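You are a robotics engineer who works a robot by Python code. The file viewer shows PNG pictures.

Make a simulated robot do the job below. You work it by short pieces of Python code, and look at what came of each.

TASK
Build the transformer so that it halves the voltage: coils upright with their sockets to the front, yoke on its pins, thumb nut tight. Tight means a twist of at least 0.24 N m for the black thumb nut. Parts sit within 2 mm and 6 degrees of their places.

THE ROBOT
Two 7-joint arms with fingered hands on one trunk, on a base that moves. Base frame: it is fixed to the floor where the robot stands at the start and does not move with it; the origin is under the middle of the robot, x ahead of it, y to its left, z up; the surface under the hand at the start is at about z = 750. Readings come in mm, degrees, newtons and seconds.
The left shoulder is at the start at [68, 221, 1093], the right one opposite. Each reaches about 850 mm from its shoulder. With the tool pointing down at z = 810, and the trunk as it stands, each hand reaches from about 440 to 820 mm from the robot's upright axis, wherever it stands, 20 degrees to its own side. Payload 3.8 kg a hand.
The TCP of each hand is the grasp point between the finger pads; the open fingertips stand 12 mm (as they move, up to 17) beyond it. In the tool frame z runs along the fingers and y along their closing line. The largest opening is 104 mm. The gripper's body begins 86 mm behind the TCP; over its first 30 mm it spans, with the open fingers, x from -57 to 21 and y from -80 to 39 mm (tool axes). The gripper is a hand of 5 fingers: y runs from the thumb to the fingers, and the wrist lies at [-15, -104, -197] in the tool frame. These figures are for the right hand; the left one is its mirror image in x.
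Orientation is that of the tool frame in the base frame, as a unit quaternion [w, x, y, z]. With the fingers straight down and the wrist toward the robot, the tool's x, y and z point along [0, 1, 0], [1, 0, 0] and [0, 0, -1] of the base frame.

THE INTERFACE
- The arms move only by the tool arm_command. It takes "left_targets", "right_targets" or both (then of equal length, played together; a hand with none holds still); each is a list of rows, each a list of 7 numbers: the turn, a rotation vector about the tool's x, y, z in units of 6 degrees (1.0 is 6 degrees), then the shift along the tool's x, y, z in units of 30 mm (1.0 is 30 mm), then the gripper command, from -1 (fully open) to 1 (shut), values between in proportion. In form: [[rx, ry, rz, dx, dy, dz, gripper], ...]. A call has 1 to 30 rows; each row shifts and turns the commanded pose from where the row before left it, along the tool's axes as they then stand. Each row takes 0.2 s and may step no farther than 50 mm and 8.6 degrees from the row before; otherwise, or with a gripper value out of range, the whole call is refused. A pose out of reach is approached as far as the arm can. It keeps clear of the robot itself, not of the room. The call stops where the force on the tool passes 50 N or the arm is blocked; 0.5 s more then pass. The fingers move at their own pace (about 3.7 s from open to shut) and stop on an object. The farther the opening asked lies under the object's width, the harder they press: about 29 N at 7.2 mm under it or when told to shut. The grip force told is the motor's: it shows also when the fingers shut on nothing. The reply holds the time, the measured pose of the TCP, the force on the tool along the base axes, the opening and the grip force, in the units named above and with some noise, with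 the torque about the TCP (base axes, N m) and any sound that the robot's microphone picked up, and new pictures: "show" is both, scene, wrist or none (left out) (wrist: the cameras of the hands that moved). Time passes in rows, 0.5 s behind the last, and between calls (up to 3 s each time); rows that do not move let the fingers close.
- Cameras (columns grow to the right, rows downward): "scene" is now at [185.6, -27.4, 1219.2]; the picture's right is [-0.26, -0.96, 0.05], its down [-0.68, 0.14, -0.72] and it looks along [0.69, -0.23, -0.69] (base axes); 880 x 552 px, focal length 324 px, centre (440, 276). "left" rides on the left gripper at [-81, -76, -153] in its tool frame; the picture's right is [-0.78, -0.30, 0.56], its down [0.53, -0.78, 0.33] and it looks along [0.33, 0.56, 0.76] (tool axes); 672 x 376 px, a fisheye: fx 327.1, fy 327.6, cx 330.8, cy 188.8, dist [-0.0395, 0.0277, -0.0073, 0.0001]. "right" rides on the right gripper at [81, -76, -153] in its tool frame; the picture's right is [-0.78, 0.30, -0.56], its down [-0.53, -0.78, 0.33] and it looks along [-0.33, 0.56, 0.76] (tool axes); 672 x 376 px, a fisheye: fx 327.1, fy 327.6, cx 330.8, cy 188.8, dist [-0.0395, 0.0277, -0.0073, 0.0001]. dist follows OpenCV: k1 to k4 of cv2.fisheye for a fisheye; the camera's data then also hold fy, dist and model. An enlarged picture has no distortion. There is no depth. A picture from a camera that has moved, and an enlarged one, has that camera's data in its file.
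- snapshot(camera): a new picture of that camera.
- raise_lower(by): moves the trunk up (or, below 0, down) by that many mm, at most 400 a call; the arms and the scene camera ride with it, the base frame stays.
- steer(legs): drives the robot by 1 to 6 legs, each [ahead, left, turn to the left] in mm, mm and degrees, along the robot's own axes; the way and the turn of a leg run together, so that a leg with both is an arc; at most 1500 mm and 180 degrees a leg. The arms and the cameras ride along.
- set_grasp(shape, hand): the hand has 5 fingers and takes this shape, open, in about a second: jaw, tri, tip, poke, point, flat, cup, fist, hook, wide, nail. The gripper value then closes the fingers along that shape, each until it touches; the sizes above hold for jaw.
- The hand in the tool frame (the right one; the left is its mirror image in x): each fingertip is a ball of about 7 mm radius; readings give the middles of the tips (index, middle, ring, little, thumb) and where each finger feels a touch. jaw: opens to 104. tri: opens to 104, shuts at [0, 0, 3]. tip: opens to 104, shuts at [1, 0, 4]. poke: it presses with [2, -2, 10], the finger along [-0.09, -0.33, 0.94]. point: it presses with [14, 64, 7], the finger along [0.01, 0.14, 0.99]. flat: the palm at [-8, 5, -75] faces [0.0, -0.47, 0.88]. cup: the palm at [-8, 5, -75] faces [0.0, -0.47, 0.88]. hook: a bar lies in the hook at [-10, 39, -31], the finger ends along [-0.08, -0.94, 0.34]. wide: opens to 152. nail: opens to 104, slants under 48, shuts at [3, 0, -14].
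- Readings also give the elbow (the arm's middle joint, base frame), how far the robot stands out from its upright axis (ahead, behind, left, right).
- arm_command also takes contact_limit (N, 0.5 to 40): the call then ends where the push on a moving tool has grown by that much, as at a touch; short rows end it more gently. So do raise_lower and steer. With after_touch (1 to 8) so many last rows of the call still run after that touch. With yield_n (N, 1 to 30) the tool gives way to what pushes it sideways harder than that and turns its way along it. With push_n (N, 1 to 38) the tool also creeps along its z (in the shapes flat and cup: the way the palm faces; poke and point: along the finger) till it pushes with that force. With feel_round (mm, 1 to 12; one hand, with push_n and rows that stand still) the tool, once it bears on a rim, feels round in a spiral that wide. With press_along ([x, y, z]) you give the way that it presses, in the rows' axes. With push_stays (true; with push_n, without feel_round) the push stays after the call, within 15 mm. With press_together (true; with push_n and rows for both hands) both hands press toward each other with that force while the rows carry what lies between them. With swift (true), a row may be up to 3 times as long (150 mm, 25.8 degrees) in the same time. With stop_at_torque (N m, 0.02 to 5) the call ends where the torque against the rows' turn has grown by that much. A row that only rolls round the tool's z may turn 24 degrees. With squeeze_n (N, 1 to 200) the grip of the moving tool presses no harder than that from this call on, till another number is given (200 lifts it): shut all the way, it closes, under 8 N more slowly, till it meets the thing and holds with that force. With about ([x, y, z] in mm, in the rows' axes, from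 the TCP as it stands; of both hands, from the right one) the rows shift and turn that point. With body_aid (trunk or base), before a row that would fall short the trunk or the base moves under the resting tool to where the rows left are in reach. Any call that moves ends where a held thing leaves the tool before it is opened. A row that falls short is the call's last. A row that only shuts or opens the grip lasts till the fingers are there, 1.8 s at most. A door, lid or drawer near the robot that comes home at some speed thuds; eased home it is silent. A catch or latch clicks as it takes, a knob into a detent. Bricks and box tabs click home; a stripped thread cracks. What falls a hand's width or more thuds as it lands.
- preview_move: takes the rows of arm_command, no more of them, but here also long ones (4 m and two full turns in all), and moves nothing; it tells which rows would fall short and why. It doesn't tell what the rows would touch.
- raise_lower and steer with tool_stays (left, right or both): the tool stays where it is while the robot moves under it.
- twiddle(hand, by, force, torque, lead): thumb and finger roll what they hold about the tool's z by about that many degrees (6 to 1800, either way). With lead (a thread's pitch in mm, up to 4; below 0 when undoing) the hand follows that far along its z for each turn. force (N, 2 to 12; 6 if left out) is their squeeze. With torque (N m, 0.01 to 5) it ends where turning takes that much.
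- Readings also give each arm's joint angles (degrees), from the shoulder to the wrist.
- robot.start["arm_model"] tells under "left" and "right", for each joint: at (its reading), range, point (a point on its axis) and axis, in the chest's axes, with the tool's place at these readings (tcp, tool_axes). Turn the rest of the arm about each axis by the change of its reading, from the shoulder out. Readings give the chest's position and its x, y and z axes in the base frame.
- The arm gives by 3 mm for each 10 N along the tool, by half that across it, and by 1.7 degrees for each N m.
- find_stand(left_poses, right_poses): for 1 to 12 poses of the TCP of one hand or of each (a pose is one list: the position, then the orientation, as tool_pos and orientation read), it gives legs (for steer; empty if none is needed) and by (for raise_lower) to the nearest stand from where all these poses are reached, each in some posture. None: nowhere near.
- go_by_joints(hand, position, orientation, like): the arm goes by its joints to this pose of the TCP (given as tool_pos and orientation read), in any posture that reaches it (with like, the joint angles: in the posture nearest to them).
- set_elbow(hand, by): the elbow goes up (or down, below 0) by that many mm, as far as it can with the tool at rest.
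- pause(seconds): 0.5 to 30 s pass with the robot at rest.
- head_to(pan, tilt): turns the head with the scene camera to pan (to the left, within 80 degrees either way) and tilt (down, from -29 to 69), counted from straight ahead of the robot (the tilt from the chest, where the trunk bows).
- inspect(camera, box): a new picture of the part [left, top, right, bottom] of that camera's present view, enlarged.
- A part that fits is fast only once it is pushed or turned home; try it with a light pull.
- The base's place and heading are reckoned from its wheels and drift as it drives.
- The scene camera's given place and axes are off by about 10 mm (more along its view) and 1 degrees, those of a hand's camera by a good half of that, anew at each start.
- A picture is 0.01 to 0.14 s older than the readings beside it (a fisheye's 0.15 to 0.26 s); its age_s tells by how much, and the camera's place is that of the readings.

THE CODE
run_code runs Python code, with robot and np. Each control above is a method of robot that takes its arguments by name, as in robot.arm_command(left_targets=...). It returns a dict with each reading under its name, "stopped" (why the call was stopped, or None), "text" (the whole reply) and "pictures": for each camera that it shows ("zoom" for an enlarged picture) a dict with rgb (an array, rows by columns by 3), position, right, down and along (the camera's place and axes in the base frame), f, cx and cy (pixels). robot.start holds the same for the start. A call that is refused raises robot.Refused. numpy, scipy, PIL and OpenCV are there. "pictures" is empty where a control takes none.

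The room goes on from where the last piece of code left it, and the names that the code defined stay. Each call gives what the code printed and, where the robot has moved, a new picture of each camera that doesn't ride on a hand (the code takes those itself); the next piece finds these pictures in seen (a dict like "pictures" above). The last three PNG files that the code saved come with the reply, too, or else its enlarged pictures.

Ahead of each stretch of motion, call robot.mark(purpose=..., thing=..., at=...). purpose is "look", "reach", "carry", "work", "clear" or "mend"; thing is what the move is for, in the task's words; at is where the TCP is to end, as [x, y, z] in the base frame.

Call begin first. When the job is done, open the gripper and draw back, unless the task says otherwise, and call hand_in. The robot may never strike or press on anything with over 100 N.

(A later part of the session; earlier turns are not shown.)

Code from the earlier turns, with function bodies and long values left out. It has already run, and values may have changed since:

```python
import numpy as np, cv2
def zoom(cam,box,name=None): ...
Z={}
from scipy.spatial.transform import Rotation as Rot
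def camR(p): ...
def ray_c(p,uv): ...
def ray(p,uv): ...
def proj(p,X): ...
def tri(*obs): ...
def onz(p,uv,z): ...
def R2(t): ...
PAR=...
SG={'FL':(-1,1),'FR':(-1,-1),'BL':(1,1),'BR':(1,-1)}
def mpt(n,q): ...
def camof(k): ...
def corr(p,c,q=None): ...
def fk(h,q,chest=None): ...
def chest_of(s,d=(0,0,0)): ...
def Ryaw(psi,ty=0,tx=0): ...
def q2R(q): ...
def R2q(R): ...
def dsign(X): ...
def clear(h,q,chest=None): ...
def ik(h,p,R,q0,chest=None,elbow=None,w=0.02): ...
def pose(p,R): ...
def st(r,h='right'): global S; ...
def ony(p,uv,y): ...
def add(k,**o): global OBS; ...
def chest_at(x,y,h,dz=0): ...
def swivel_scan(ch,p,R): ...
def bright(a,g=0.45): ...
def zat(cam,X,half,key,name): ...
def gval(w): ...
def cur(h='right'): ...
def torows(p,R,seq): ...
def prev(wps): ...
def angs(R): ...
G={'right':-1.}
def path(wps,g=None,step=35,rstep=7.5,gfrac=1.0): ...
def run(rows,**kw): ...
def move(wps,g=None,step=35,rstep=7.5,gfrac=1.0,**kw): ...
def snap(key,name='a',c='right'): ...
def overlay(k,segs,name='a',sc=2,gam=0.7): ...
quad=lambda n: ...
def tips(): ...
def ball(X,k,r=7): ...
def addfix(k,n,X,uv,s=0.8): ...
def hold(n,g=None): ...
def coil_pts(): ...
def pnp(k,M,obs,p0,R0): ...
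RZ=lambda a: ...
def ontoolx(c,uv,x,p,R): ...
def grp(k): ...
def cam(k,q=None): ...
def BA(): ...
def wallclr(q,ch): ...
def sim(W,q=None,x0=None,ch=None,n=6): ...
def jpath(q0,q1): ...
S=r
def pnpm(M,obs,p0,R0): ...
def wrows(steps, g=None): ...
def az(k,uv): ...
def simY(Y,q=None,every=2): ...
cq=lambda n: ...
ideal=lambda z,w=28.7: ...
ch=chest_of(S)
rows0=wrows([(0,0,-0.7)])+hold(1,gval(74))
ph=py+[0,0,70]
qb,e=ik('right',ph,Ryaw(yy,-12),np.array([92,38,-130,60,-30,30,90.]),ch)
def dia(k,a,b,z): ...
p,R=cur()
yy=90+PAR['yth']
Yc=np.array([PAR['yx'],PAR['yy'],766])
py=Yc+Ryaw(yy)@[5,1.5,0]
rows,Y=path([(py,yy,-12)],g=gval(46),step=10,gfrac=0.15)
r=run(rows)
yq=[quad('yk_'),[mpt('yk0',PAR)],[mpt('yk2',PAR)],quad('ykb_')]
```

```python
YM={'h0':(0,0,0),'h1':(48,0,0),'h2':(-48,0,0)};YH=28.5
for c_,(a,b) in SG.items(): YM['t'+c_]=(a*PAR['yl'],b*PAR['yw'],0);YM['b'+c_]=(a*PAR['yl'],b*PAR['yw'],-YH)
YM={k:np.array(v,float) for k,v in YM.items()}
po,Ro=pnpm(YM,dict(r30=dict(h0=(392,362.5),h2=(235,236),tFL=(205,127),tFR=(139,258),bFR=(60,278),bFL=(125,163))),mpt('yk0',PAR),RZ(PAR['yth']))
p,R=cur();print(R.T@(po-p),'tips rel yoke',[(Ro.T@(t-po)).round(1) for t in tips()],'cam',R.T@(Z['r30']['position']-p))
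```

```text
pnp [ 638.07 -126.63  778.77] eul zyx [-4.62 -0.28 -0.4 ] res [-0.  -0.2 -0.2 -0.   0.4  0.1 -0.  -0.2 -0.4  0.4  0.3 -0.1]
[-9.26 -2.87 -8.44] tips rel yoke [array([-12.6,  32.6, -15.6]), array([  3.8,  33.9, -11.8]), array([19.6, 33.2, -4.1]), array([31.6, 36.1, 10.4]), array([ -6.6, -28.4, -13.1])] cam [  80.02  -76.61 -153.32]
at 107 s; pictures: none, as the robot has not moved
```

```python
r=run(wrows([(1.8,-1.8,-1.5)],g=gval(38))+hold(3,gval(10)),squeeze_n=28)
t=r.get('right_touch')
if t and all(t[i] is not None for i in (0,1,4)) and abs(t[4][2]-3)<3:
    robot.mark(purpose='carry',thing='yoke onto its pins',at=[549,-293,876])
    r=run(wrows([(0,0,1.5),(0,0,3),(0,0,3.5),(0,0,2)])+hold(2))
zat('right',(625,-120,782),115,'r31','b');print(S['right_fingertips'])
```

```text
t 108.2 stop None | pos [632.5, -125.3, 765.8] yaw 85.3 z [ 0.21 -0.01 -0.98] F [0.4, -2.1, -0.9] M [-0.06, 0.08, 0.04] w 23.5 27.4
  q [75.1, 34.9, -117.4, 50.7, -24.5, 31.4, 79.0] elbow [355.8, -328.9, 1158.1] chest [-4.9, -42.9, 1251.1] [0.968, 0.246, -0.0493] base [12.7, -38.2, 14.5]
  clr {'up': 88, 'fore': 58, 'wr': 172, 'hand': 213, 'cam': 121, 'fing': 294, 'th': 254}
  * left_mean force [-0.27, -0.13, 0.08]
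  * right_mean force [-0.31, -1.48, -0.45]
  * right_touch [[6.1, 13.6, 2.8], [-11.1, 12.3, 3.3], [-27.4, 12.7, 0.3], None, [1.3, -17.4, 2.0]]
  * right joints allow a turn about the tool's z of [180.0, -20.0]
  * stops so far 2
t 109.7 stop None | pos [633.5, -126.1, 775.0] yaw 85.3 z [ 0.21 -0.01 -0.98] F [0.8, 0.7, -8.8] M [0.01, 0.01, 0.03] w 22.4 28.0
  q [77.0, 36.1, -118.4, 53.2, -25.1, 30.9, 80.5] elbow [357.1, -333.2, 1167.3] chest [-4.1, -43.5, 1252.0] [0.968, 0.246, -0.0499] base [12.7, -38.2, 14.5]
  clr {'up': 97, 'fore': 66, 'wr': 171, 'hand': 208, 'cam': 116, 'fing': 290, 'th': 249}
  * left_mean force [-0.56, -0.15, 0.15]
  * right_mean force [0.26, -0.29, -8.31]
  * right_touch [[6.3, 14.1, 4.8], [-9.7, 12.9, 2.9], [-27.2, 12.1, -0.9], None, [1.0, -16.0, 3.6]]
  * right joints allow a turn about the tool's z of [180.0, -30.0]
  * stops so far 2
[[6.6, 17.6, 3.8], [-10.0, 17.6, 3.4], [-26.8, 17.7, 0.0], [-43.0, 17.0, -11.9], [0.1, -20.7, 3.8]]
at 110 s; pictures: scene, b.png
```

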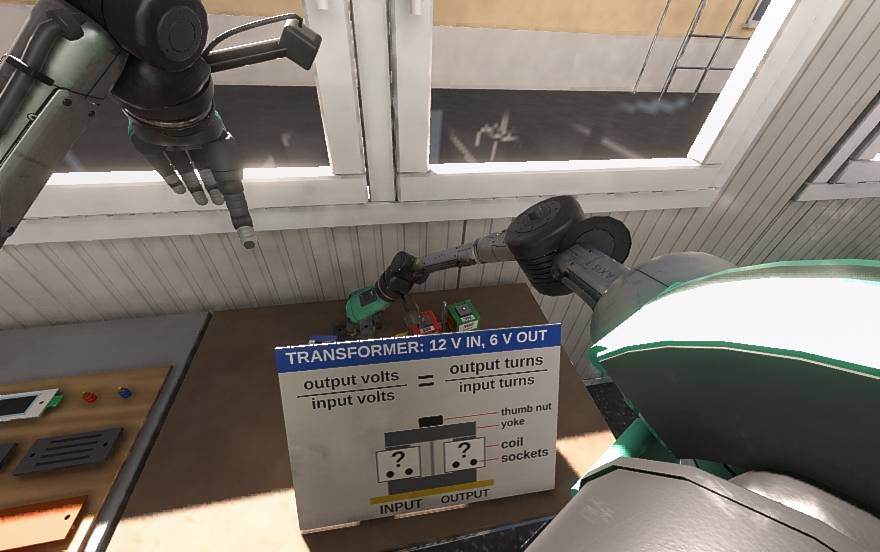

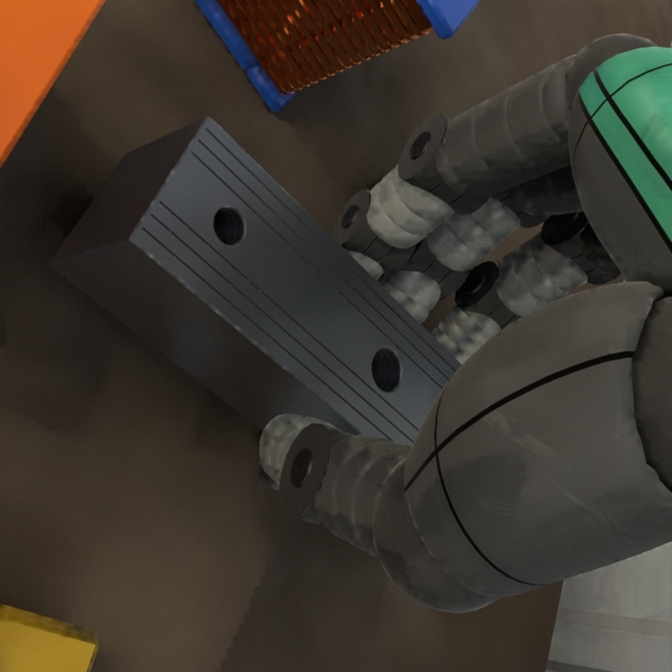

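```python
o31=dict(h0=(386,369),h2=(229,226),tFL=(207,115),tFR=(130,241),bFR=(52,266),bFL=(122,156))
po,Ro=pnpm(YM,dict(r31=o31),po+[0,0,9],Ro)
p,R=cur();pt,Rt=R.T@(po-p),R.T@Ro;print(pt)
zat('right',(625,-120,782),115,'r32',None)
def yo(po,Ro):
    circ=lambda c,rr:[po+Ro@(c+[rr*np.cos(t),rr*np.sin(t),0]) for t in np.linspace(0,6.28,20)]
    return [[po+Ro@YM[n+c] for c in ['FL','FR','BR','BL']] for n in 'tb']+[circ(YM['h0'],4.5),circ(YM['h2'],3.6),circ(YM['h1'],3.6)]
overlay('r32',yo(po,Ro),'a',gam=0.55)
Rg=RZ(90.9)@Rt.T;ag=angs(Rg);tg=np.array([PAR['cx'],PAR['cy'],PAR['zr']+YH+8])-Rg@pt;print(tg,ag)
W=[((633,-127,830),86,-12),((618,-160,895),105,-12),((575,-245,938),160,-12),(tg+[1,4,12],ag[0]-1,ag[1],ag[2]),(tg,*ag)]
rows,Y=path(W,step=16,rstep=5.5);print(len(rows));simY(Y,every=4);print(robot.preview_move(right_targets=rows[:30])['text'])
```

```text
pnp [ 636.39 -127.8   788.55] eul zyx [-7.54 -0.27  0.42] res [ 0.1 -0.1  0.   0.2 -0.2  0.3  0.2 -0.3 -0.6  0.1  0.4 -0.3]
[ -5.78  -1.39 -12.63]
[ 548.46 -290.74  920.77] [183.77 -11.76   0.14]
25
[ 633. -126.  781.   85.  -12.   -0.] [  78.   37. -119.   54.  -25.   31.   81.] dq 1 e 0.0 elb [ 357. -338. 1172.] 69 fore 123
[ 632. -129.  842.   87.  -12.    0.] [  89.   42. -124.   65.  -29.   32.   88.] dq 3 e 0.0 elb [ 357. -362. 1217.] 91 cam 121
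[ 619. -159.  894.  104.  -12.    0.] [  94.   47. -122.   65.  -31.   50.   75.] dq 6 e 0.0 elb [ 349. -384. 1237.] 119 cam 96
[ 602. -193.  921.  126.  -12.    0.] [  94.   46. -120.   58.  -32.   71.   56.] dq 5 e 0.0 elb [ 350. -381. 1240.] 150 hand 68
[ 586. -226.  935.  148.  -12.    0.] [  94.   43. -120.   50.  -35.   88.   38.] dq 5 e 0.0 elb [ 356. -368. 1241.] 137 hand 49
[ 564. -261.  937.  170.  -12.    0.] [  95.   43. -122.   49.  -43.   98.   19.] dq 4 e 0.0 elb [ 358. -365. 1244.] 123 hand 46
[ 548. -291.  921.  184.  -12.    0.] [  95.   44. -125.   52.  -49.  100.    7.] dq 1 e 0.0 elb [ 355. -370. 1242.] 115 hand 54
every row is in reach
right fingertips at the last pose, as now bent (base frame): [[530.0, -296.0, 916.0], [529.0, -280.0, 921.0], [529.0, -264.0, 927.0], [528.0, -251.0, 942.0], [569.0, -288.0, 918.0]]
at 110 s; pictures: scene, a.png
```

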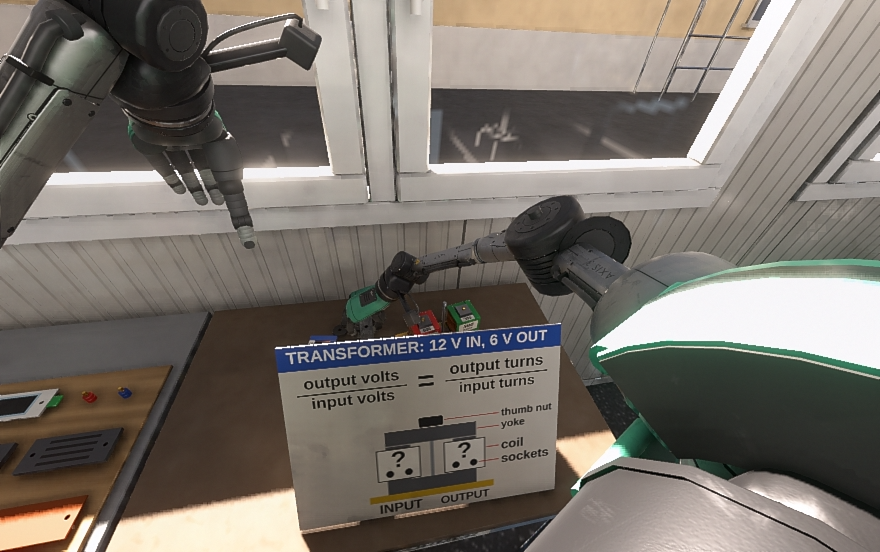

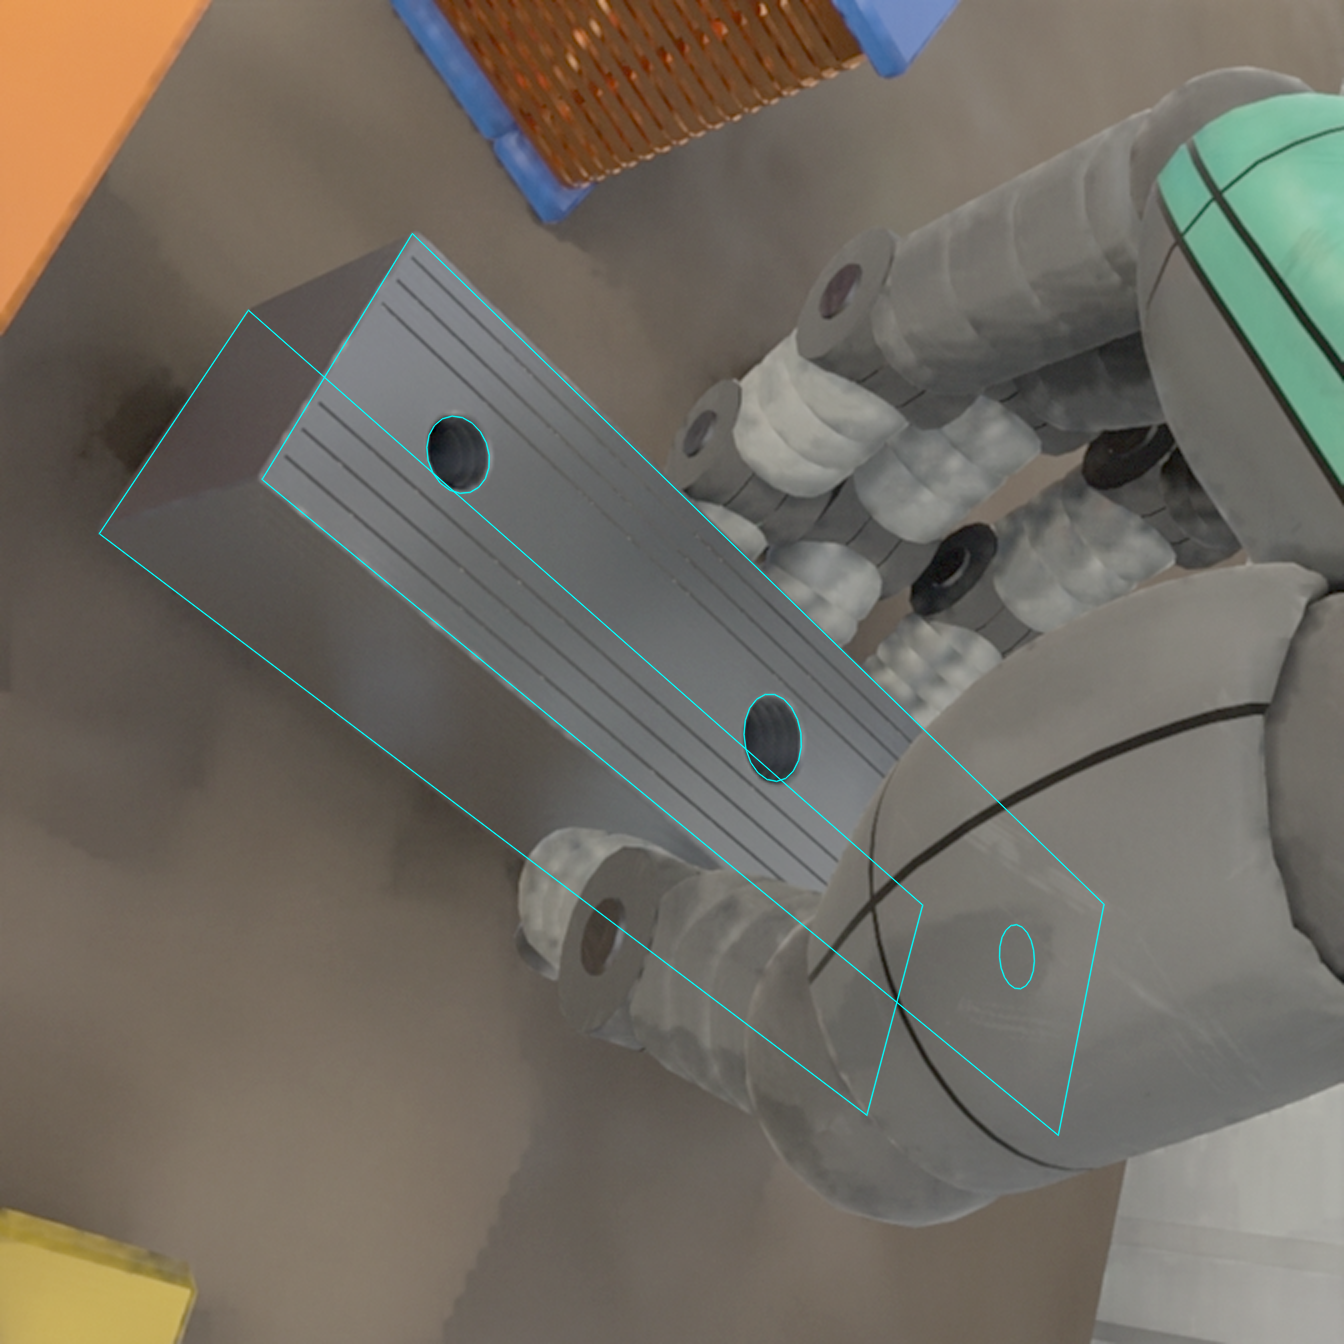

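```python
r=run(rows)
zat('right',(549,-305,895),110,'r33','b');zat('scene',(549,-288,895),40,'s33','c');snap('l_33','a','left')
```

```text
t 115.3 stop None | pos [547.3, -289.9, 921.3] yaw -176.7 z [-0.01  0.2  -0.98] F [0.4, -0.2, -7.9] M [0.0, 0.01, 0.0] w 22.3 27.5
  q [95.2, 44.1, -124.0, 52.3, -49.7, 100.4, 7.6] elbow [354.1, -371.1, 1242.8] chest [-3.2, -44.6, 1250.1] [0.968, 0.246, -0.0504] base [12.7, -38.2, 14.5]
  clr {'up': 170, 'fore': 163, 'wr': 184, 'hand': 116, 'cam': 253, 'fing': 119, 'th': 210}
  * right_touch [[6.5, 14.6, 4.2], [-10.6, 13.5, 2.7], [-27.2, 12.9, -0.3], None, [-0.4, -15.9, 1.6]]
  * right joints allow a turn about the tool's z of [140.0, -190.0]
  * stops so far 2
at 115 s; pictures: scene, b.png, c.png, a.png
```

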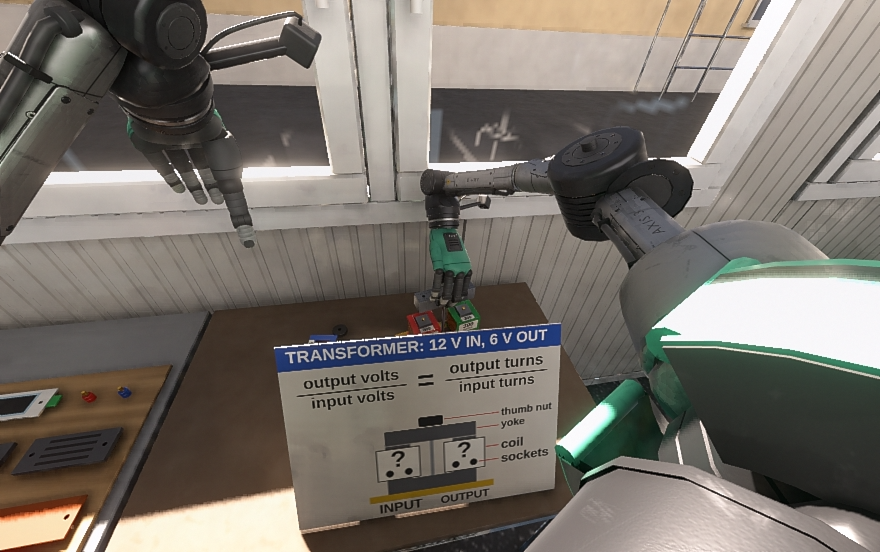

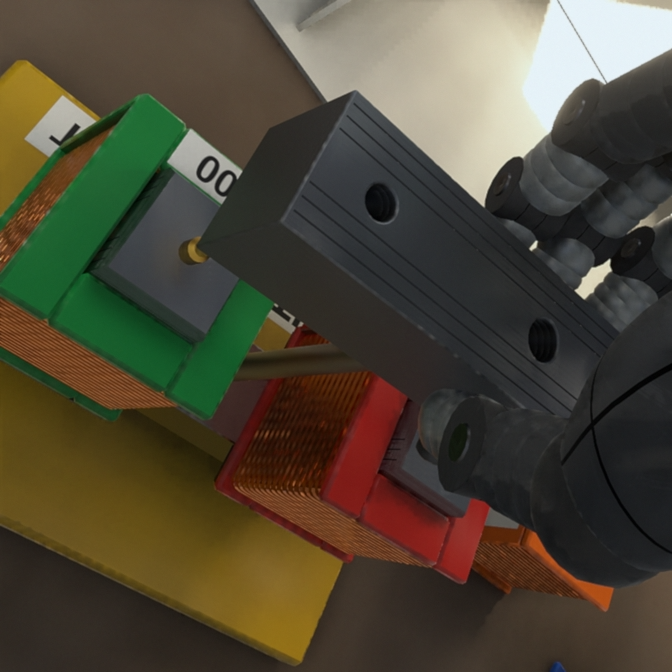

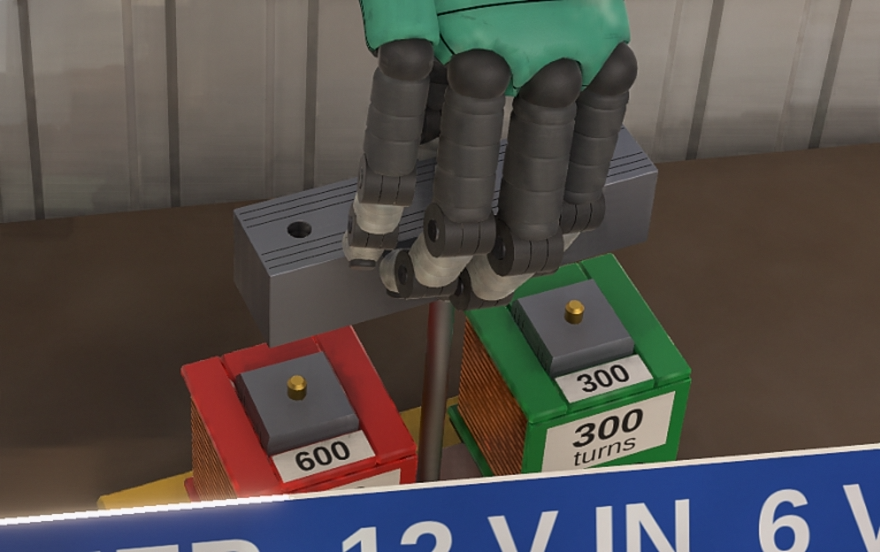

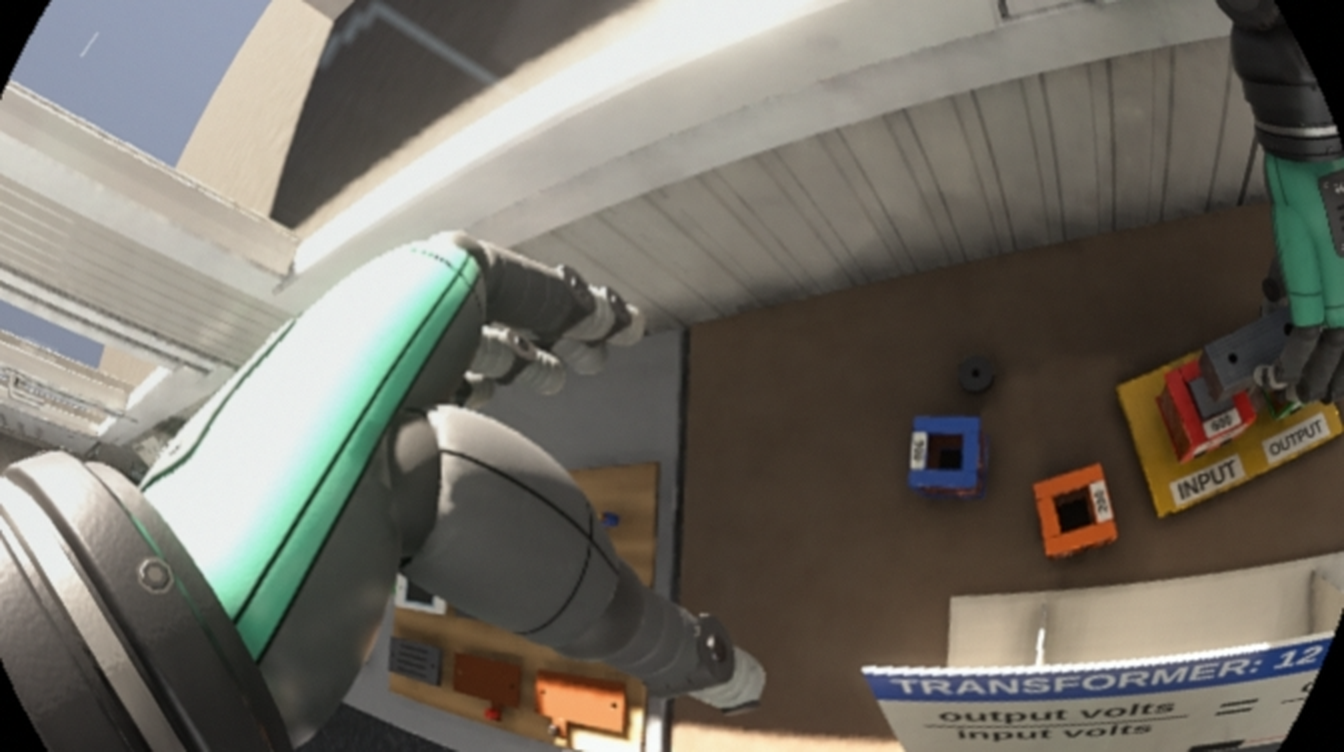

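```python
add('r33',O_FR=(176,171),O_BL=(203,336),O_BR=(106,269),plateFR=(24,58),plateBL=(300,661))
add('s33',pinI=(297,382),pinO=(576,305),I_BL=(241,373),I_BR=(322,351),I_FR=(356,416),I_FL=(271,439),O_BL=(517,301),O_BR=(595,279),O_FR=(632,339),O_FL=(553,361))
BA()
o33=dict(h0=(542,340),h2=(381,203),tFL=(358,91),tFR=(280,220),bFR=(195,248),bFL=(271,129))
os33=dict(h1=(299,229),tBR=(234,209),tBL=(268,273),bBL=(271,348),tFL=(657,168),bFL=(646,241),bBR=(235,281))
for ob in [dict(r33=o33),dict(r33=o33,s33=os33)]:
    po,Ro=pnpm(YM,ob,np.array([549,-288,934.]),RZ(91));print('bottom',po+Ro@[0,0,-YH],'rod',mpt('rod',PAR))
def rodc(z,rr=4): return [np.array([PAR['cx']+rr*np.cos(t),PAR['cy']+rr*np.sin(t),z]) for t in np.linspace(0,6.28,20)]
cor=lambda:[quad('O_'),quad('I_'),rodc(830),rodc(860),rodc(PAR['zr'])]
overlay('r33',yo(po,Ro)+cor(),'a',gam=0.55);overlay('s33',yo(po,Ro)+cor(),'b')
```

```text
rms 1.0953848402684805
cx=549.5(0.5)  cy=-287.5(0.5)  cth=0.9(0.2)  hs=48.0(0.1)  lw=14.3(0.1)  zt=859.1(1.1)  zp=865.1(1.2)  zr=898.1(1.1)  zpad=793.3(1.2)  pw=27.4(0.1)  zpl=761.8(1.3)  pb=99.4(0.3)  pf=59.3(0.2)  pk=58.7(0.3)  rx=602.3(0.6)  ry=-510.2(0.6)  rth=-11.6(0.2)  cw=28.7(0.1)  zc=808.0(1.3)  gx=447.0(0.5)  gy=-473.3(0.7)  gth=-18.0(0.2)  ch=15.4(0.1)  yx=635.7(0.9)  yy=-126.3(0.7)  yth=-4.8(0.2)  yl=62.9(0.3)  yw=14.7(0.2)  zy=778.4(1.3)  nx=667.3(1.7)  ny=-65.6(1.2)  zn=762.1(2.3)  zs=1015.2(1.7)  ztab=750.0(1.4)  right0=-1.4(0.8)  right1=-0.5(0.6)  right2=5.1(0.9)  right3=-0.4(0.1)  right4=-0.1(0.1)  right5=-0.4(0.1)
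('r_red', 'red_FL', (380, 163)) 3.8
('r9_grn', 'grn_BR', (163, 381)) 3.8
('right', np.float64(514.6), np.float64(-190.4), np.float64(969.0)) [ 0.23 -0.31 -0.44 -0.05 -0.04  0.08]
('right', np.float64(631.3), np.float64(-395.7), np.float64(1055.8)) [-0.88 -0.43 -0.19 -0.04  0.05 -0.13]
('scene', np.float64(120.9), np.float64(-70.4), np.float64(1379.1)) [ 0.07 -0.01  0.03  0.02 -0.03 -0.07]
pnp [ 550.3  -287.25  934.14] eul zyx [92.13  0.06 -0.28] res [ 0.1  0.3 -0.1  0.1 -0.7 -0.1  0.3  0.1  0.4 -0.3 -0.2 -0. ]
bottom [ 550.44 -287.27  905.64] rod [ 549.54 -287.47  898.11]
pnp [ 549.41 -286.27  932.73] eul zyx [92.23 -0.29  1.47] res [-0.1  0.2 -0.2  0.4 -0.5  0.4  0.1  0.6  1.2 -0.6  0.7 -0.2  0.3  0.1  0.   0.2  0.6  0.6 -0.4 -0.8  0.4  0.8  0.6 -0.5 -0.1 -0.4]
bottom [ 548.67 -286.16  904.24] rod [ 549.54 -287.47  898.11]
at 115 s; pictures: a.png, b.png
```

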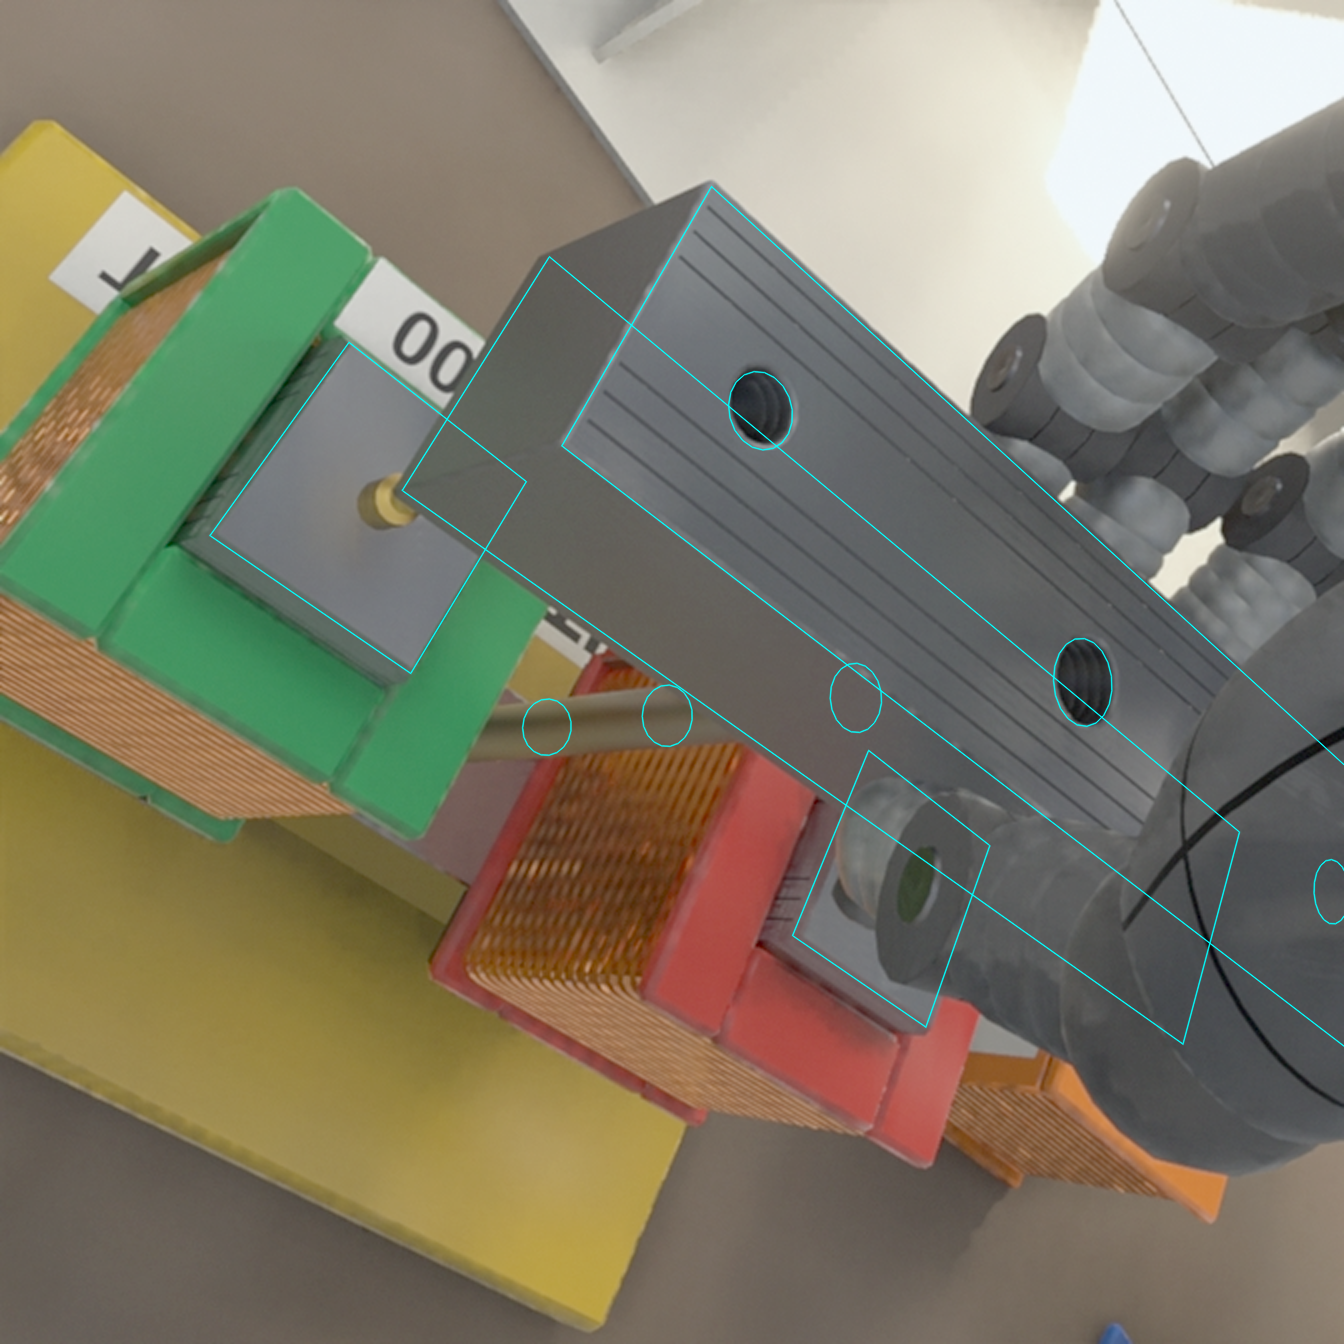

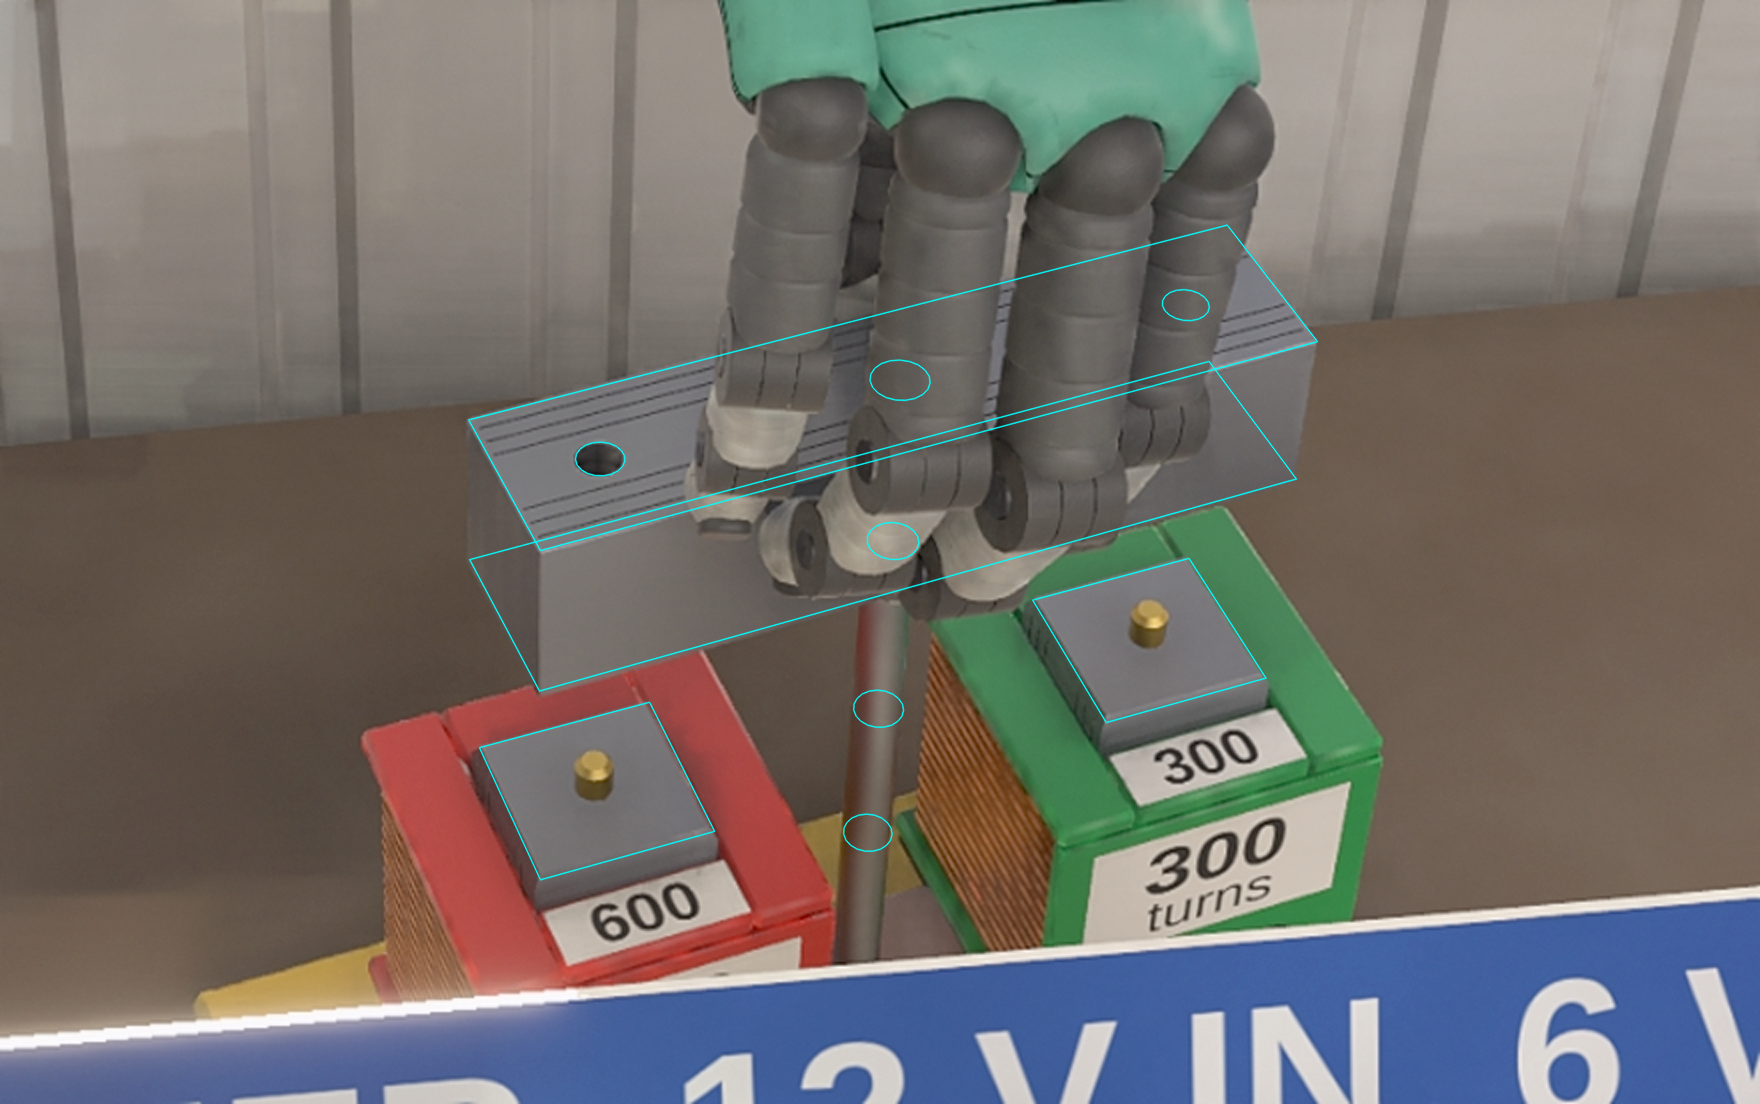

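```python
steps=[(0,-0.35,-1.5,-0.6)]*2+[(0,0,-1.2)]*7+[(0,0,-2.5)]*10
r=run(wrows(steps),contact_limit=5)
zat('right',(549,-305,880),110,'r34','b');zat('scene',(549,-288,895),40,'s34','c')
```

```text
t 118.3 stop stopped in row 12 (right hand): the force on the tool changed by as much as was asked; the commanded pose now lies on the row's line, as far along as the tool got | pos [547.6, -288.8, 908.8] yaw -177.5 z [-0.01  0.2  -0.98] F [1.4, -1.9, -5.3] M [0.01, 0.0, -0.01] w 21.7 27.9
  q [93.1, 43.3, -123.7, 50.5, -49.4, 99.5, 7.3] elbow [354.8, -369.7, 1234.7] chest [-3.2, -44.6, 1250.0] [0.9679, 0.246, -0.0504] base [12.7, -38.2, 14.5]
  clr {'up': 161, 'fore': 154, 'wr': 183, 'hand': 117, 'cam': 250, 'fing': 125, 'th': 211}
  * right_touch [[5.8, 13.6, 4.3], [-11.1, 14.2, 3.0], [-26.6, 13.4, -0.4], None, [0.0, -15.5, 2.0]]
  * right joints allow a turn about the tool's z of [140.0, -190.0]
  * stops so far 2
  * stopped in row 12 (right hand) the force on the tool changed by as much as was asked; the commanded pose now lies on the row's line, as far along as the tool got
at 118 s; pictures: scene, b.png, c.png
```

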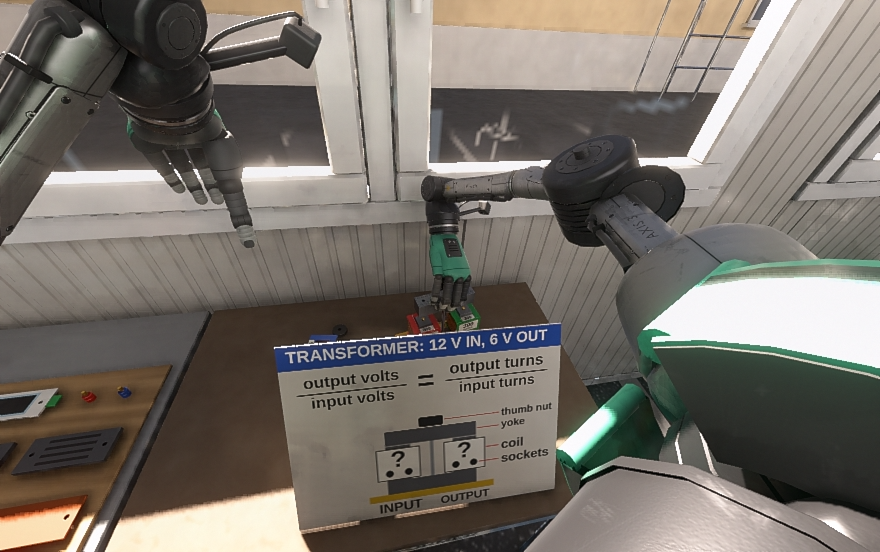

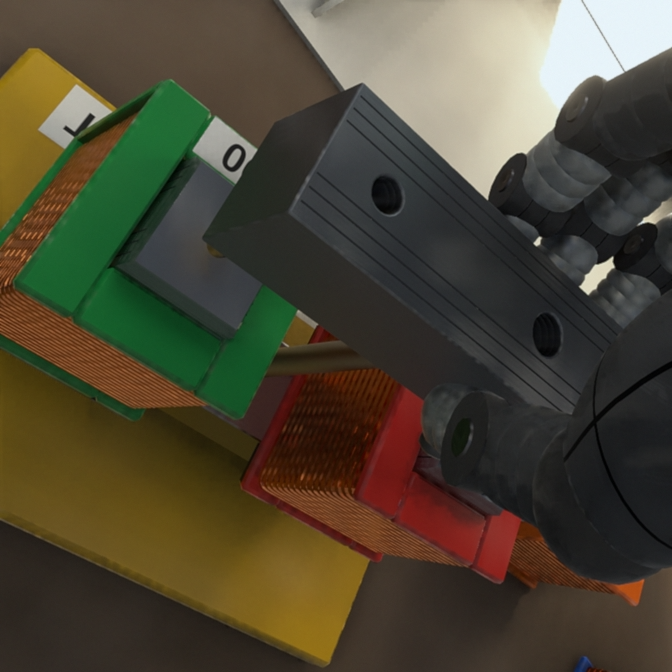

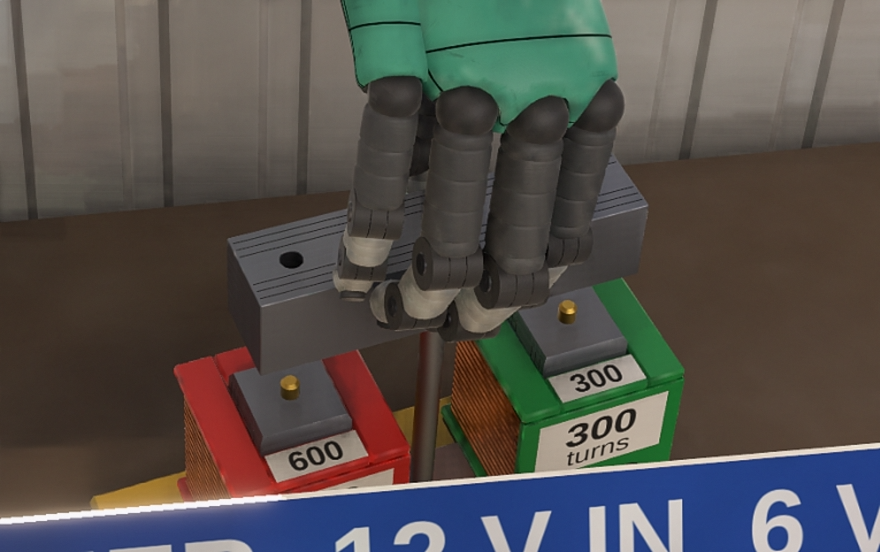

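```python
steps=[(0.6,-1.0,-0.5)]+[(0,0,-2.3)]*10
r=run(wrows(steps)+hold(2),contact_limit=6)
zat('right',(549,-305,870),110,'r35','b');zat('scene',(549,-288,885),40,'s35','c')
```

```text
t 119.6 stop stopped in row 4 (right hand): the force on the tool changed by as much as was asked; the commanded pose now lies on the row's line, as far along as the tool got | pos [548.3, -289.3, 907.7] yaw -177.5 z [-0.01  0.2  -0.98] F [-0.3, 0.0, -6.5] M [-0.04, 0.0, 0.01] w 21.7 28.3
  q [92.9, 43.0, -123.5, 49.8, -49.4, 99.8, 7.0] elbow [354.8, -364.8, 1233.4] chest [-3.5, -44.4, 1250.0] [0.968, 0.246, -0.0502] base [12.7, -38.2, 14.5]
  clr {'up': 161, 'fore': 154, 'wr': 184, 'hand': 118, 'cam': 251, 'fing': 126, 'th': 212}
  * right_touch [[6.0, 13.7, 4.6], [-11.0, 14.0, 3.2], [-27.6, 12.9, -0.2], None, [0.3, -15.8, 1.8]]
  * right joints allow a turn about the tool's z of [140.0, -190.0]
  * stops so far 2
  * stopped in row 4 (right hand) the force on the tool changed by as much as was asked; the commanded pose now lies on the row's line, as far along as the tool got
at 120 s; pictures: scene, b.png, c.png
```

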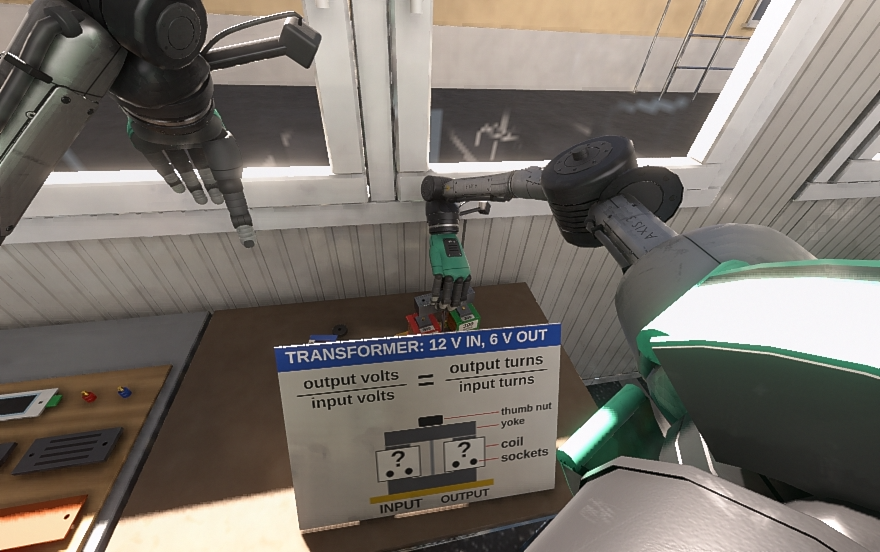

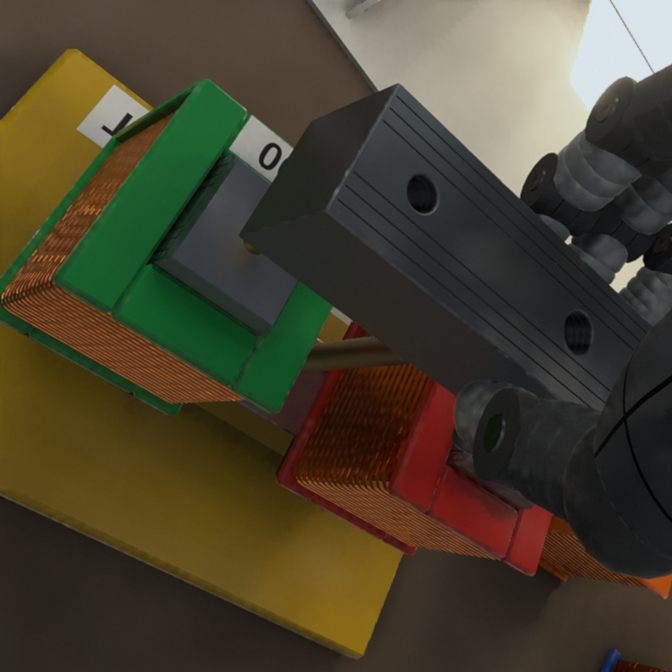

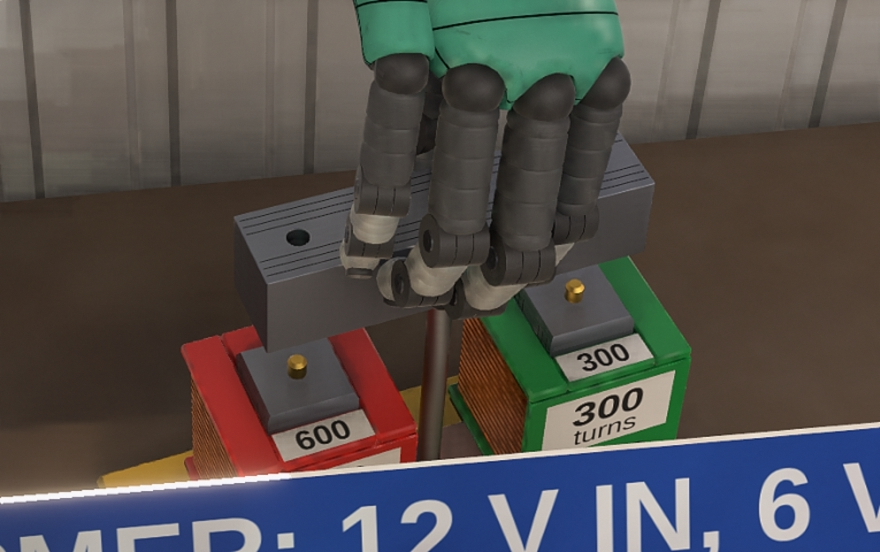

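```python
_mpt=mpt
PAR['yh']=28.5
def fpose(o,q=None):
    q=q or PAR;return np.array([q[o+'x'],q[o+'y'],q[o+'z']]),Rot.from_euler('ZYX',[q[o+'a'],q[o+'b'],q[o+'c']],degrees=True).as_matrix()
def mpt(n,q):
    if ':' not in n: return _mpt(n,q)
    o,m=n.split(':');p,R=fpose(o,q)
    if m[0]=='h': v=({'0':0,'1':1,'2':-1}[m[1]]*q['hs'],0,0)
    else: a,b=SG[m[1:]];v=(a*q['yl'],b*q['yw'],0 if m[0]=='t' else -q['yh'])
    return p+R@np.array(v,float)
def addY(o,p0,obs):
    for a,v in zip('xyzabc',p0): PAR.setdefault(o+a,v)
    for k,ob in obs.items(): add(k,**{o+':'+n:uv for n,uv in ob.items()})
addY('Y33',[549.5,-287,933,92,0,0],dict(r33=o33,s33=os33))
add('r35',O_FR=(237,156),O_BL=(269,329),O_BR=(166,259),plateFR=(74,47),plateBL=(362,654))
add('s35',pinI=(297,361),pinO=(576,285),I_BL=(241,352),I_FR=(356,395),I_FL=(271,418),O_FR=(632,318),O_FL=(553,340))
addY('Y35',[549.5,-287,920,91,0,0],dict(r35=dict(h0=(579,331),h2=(423,194),tFL=(400,84),tFR=(325,210),bFR=(240,238),bFL=(314,120)),s35=dict(h1=(298,237),tBR=(233,217),tBL=(267,281),bBL=(269,353),tFL=(654,180),bFL=(644,251),bBR=(235,287))))
BA()
po,Ro=fpose('Y35');print('bottom',po+Ro@[0,0,-PAR['yh']],mpt('rod',PAR))
overlay('r35',yo(po,Ro)+cor(),'a',gam=0.55);overlay('s35',yo(po,Ro)+cor(),'b')
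```

```text
rms 1.0847796548902966
cx=549.6(0.5)  cy=-287.5(0.4)  cth=0.8(0.2)  hs=48.0(0.1)  lw=14.3(0.1)  zt=859.2(1.1)  zp=865.1(1.1)  zr=898.2(1.1)  zpad=793.3(1.2)  pw=27.4(0.1)  zpl=761.9(1.3)  pb=99.4(0.3)  pf=59.3(0.2)  pk=58.7(0.3)  rx=602.3(0.6)  ry=-510.2(0.6)  rth=-11.6(0.2)  cw=28.7(0.1)  zc=808.0(1.3)  gx=447.0(0.5)  gy=-473.3(0.6)  gth=-18.0(0.2)  ch=15.4(0.1)  yx=635.7(0.9)  yy=-126.3(0.7)  yth=-4.8(0.2)  yl=62.8(0.2)  yw=14.7(0.1)  zy=778.5(1.2)  nx=667.3(1.6)  ny=-65.7(1.2)  zn=762.2(2.2)  zs=1015.2(1.6)  ztab=750.0(1.4)  right0=-1.4(0.8)  right1=-0.5(0.6)  right2=5.2(0.9)  right3=-0.4(0.1)  right4=-0.1(0.1)  right5=-0.4(0.1)  yh=30.1(0.3)  Y33x=549.8(0.6)  Y33y=-286.4(0.5)  Y33z=933.1(1.1)  Y33a=92.1(0.3)  Y33b=0.0(0.3)  Y33c=1.1(0.5)  Y35x=549.3(0.6)  Y35y=-286.2(0.5)  Y35z=920.9(1.1)  Y35a=90.9(0.3)  Y35b=0.3(0.3)  Y35c=1.5(0.5)
('r_red', 'red_FL', (380, 163)) 3.8
('r9_grn', 'grn_BR', (163, 381)) 3.8
('scene', np.float64(120.9), np.float64(-70.4), np.float64(1379.1)) [ 0.36  0.06 -0.18  0.03 -0.04  0.  ]
('right', np.float64(631.2), np.float64(-396.9), np.float64(1042.5)) [-0.15 -0.47  0.49 -0.01 -0.02 -0.07]
('scene', np.float64(120.6), np.float64(-70.2), np.float64(1379.1)) [ 0.04 -0.03 -0.32  0.02 -0.02 -0.03]
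bottom [ 548.54 -286.37  890.89] [ 549.61 -287.5   898.16]
at 120 s; pictures: a.png, b.png
```

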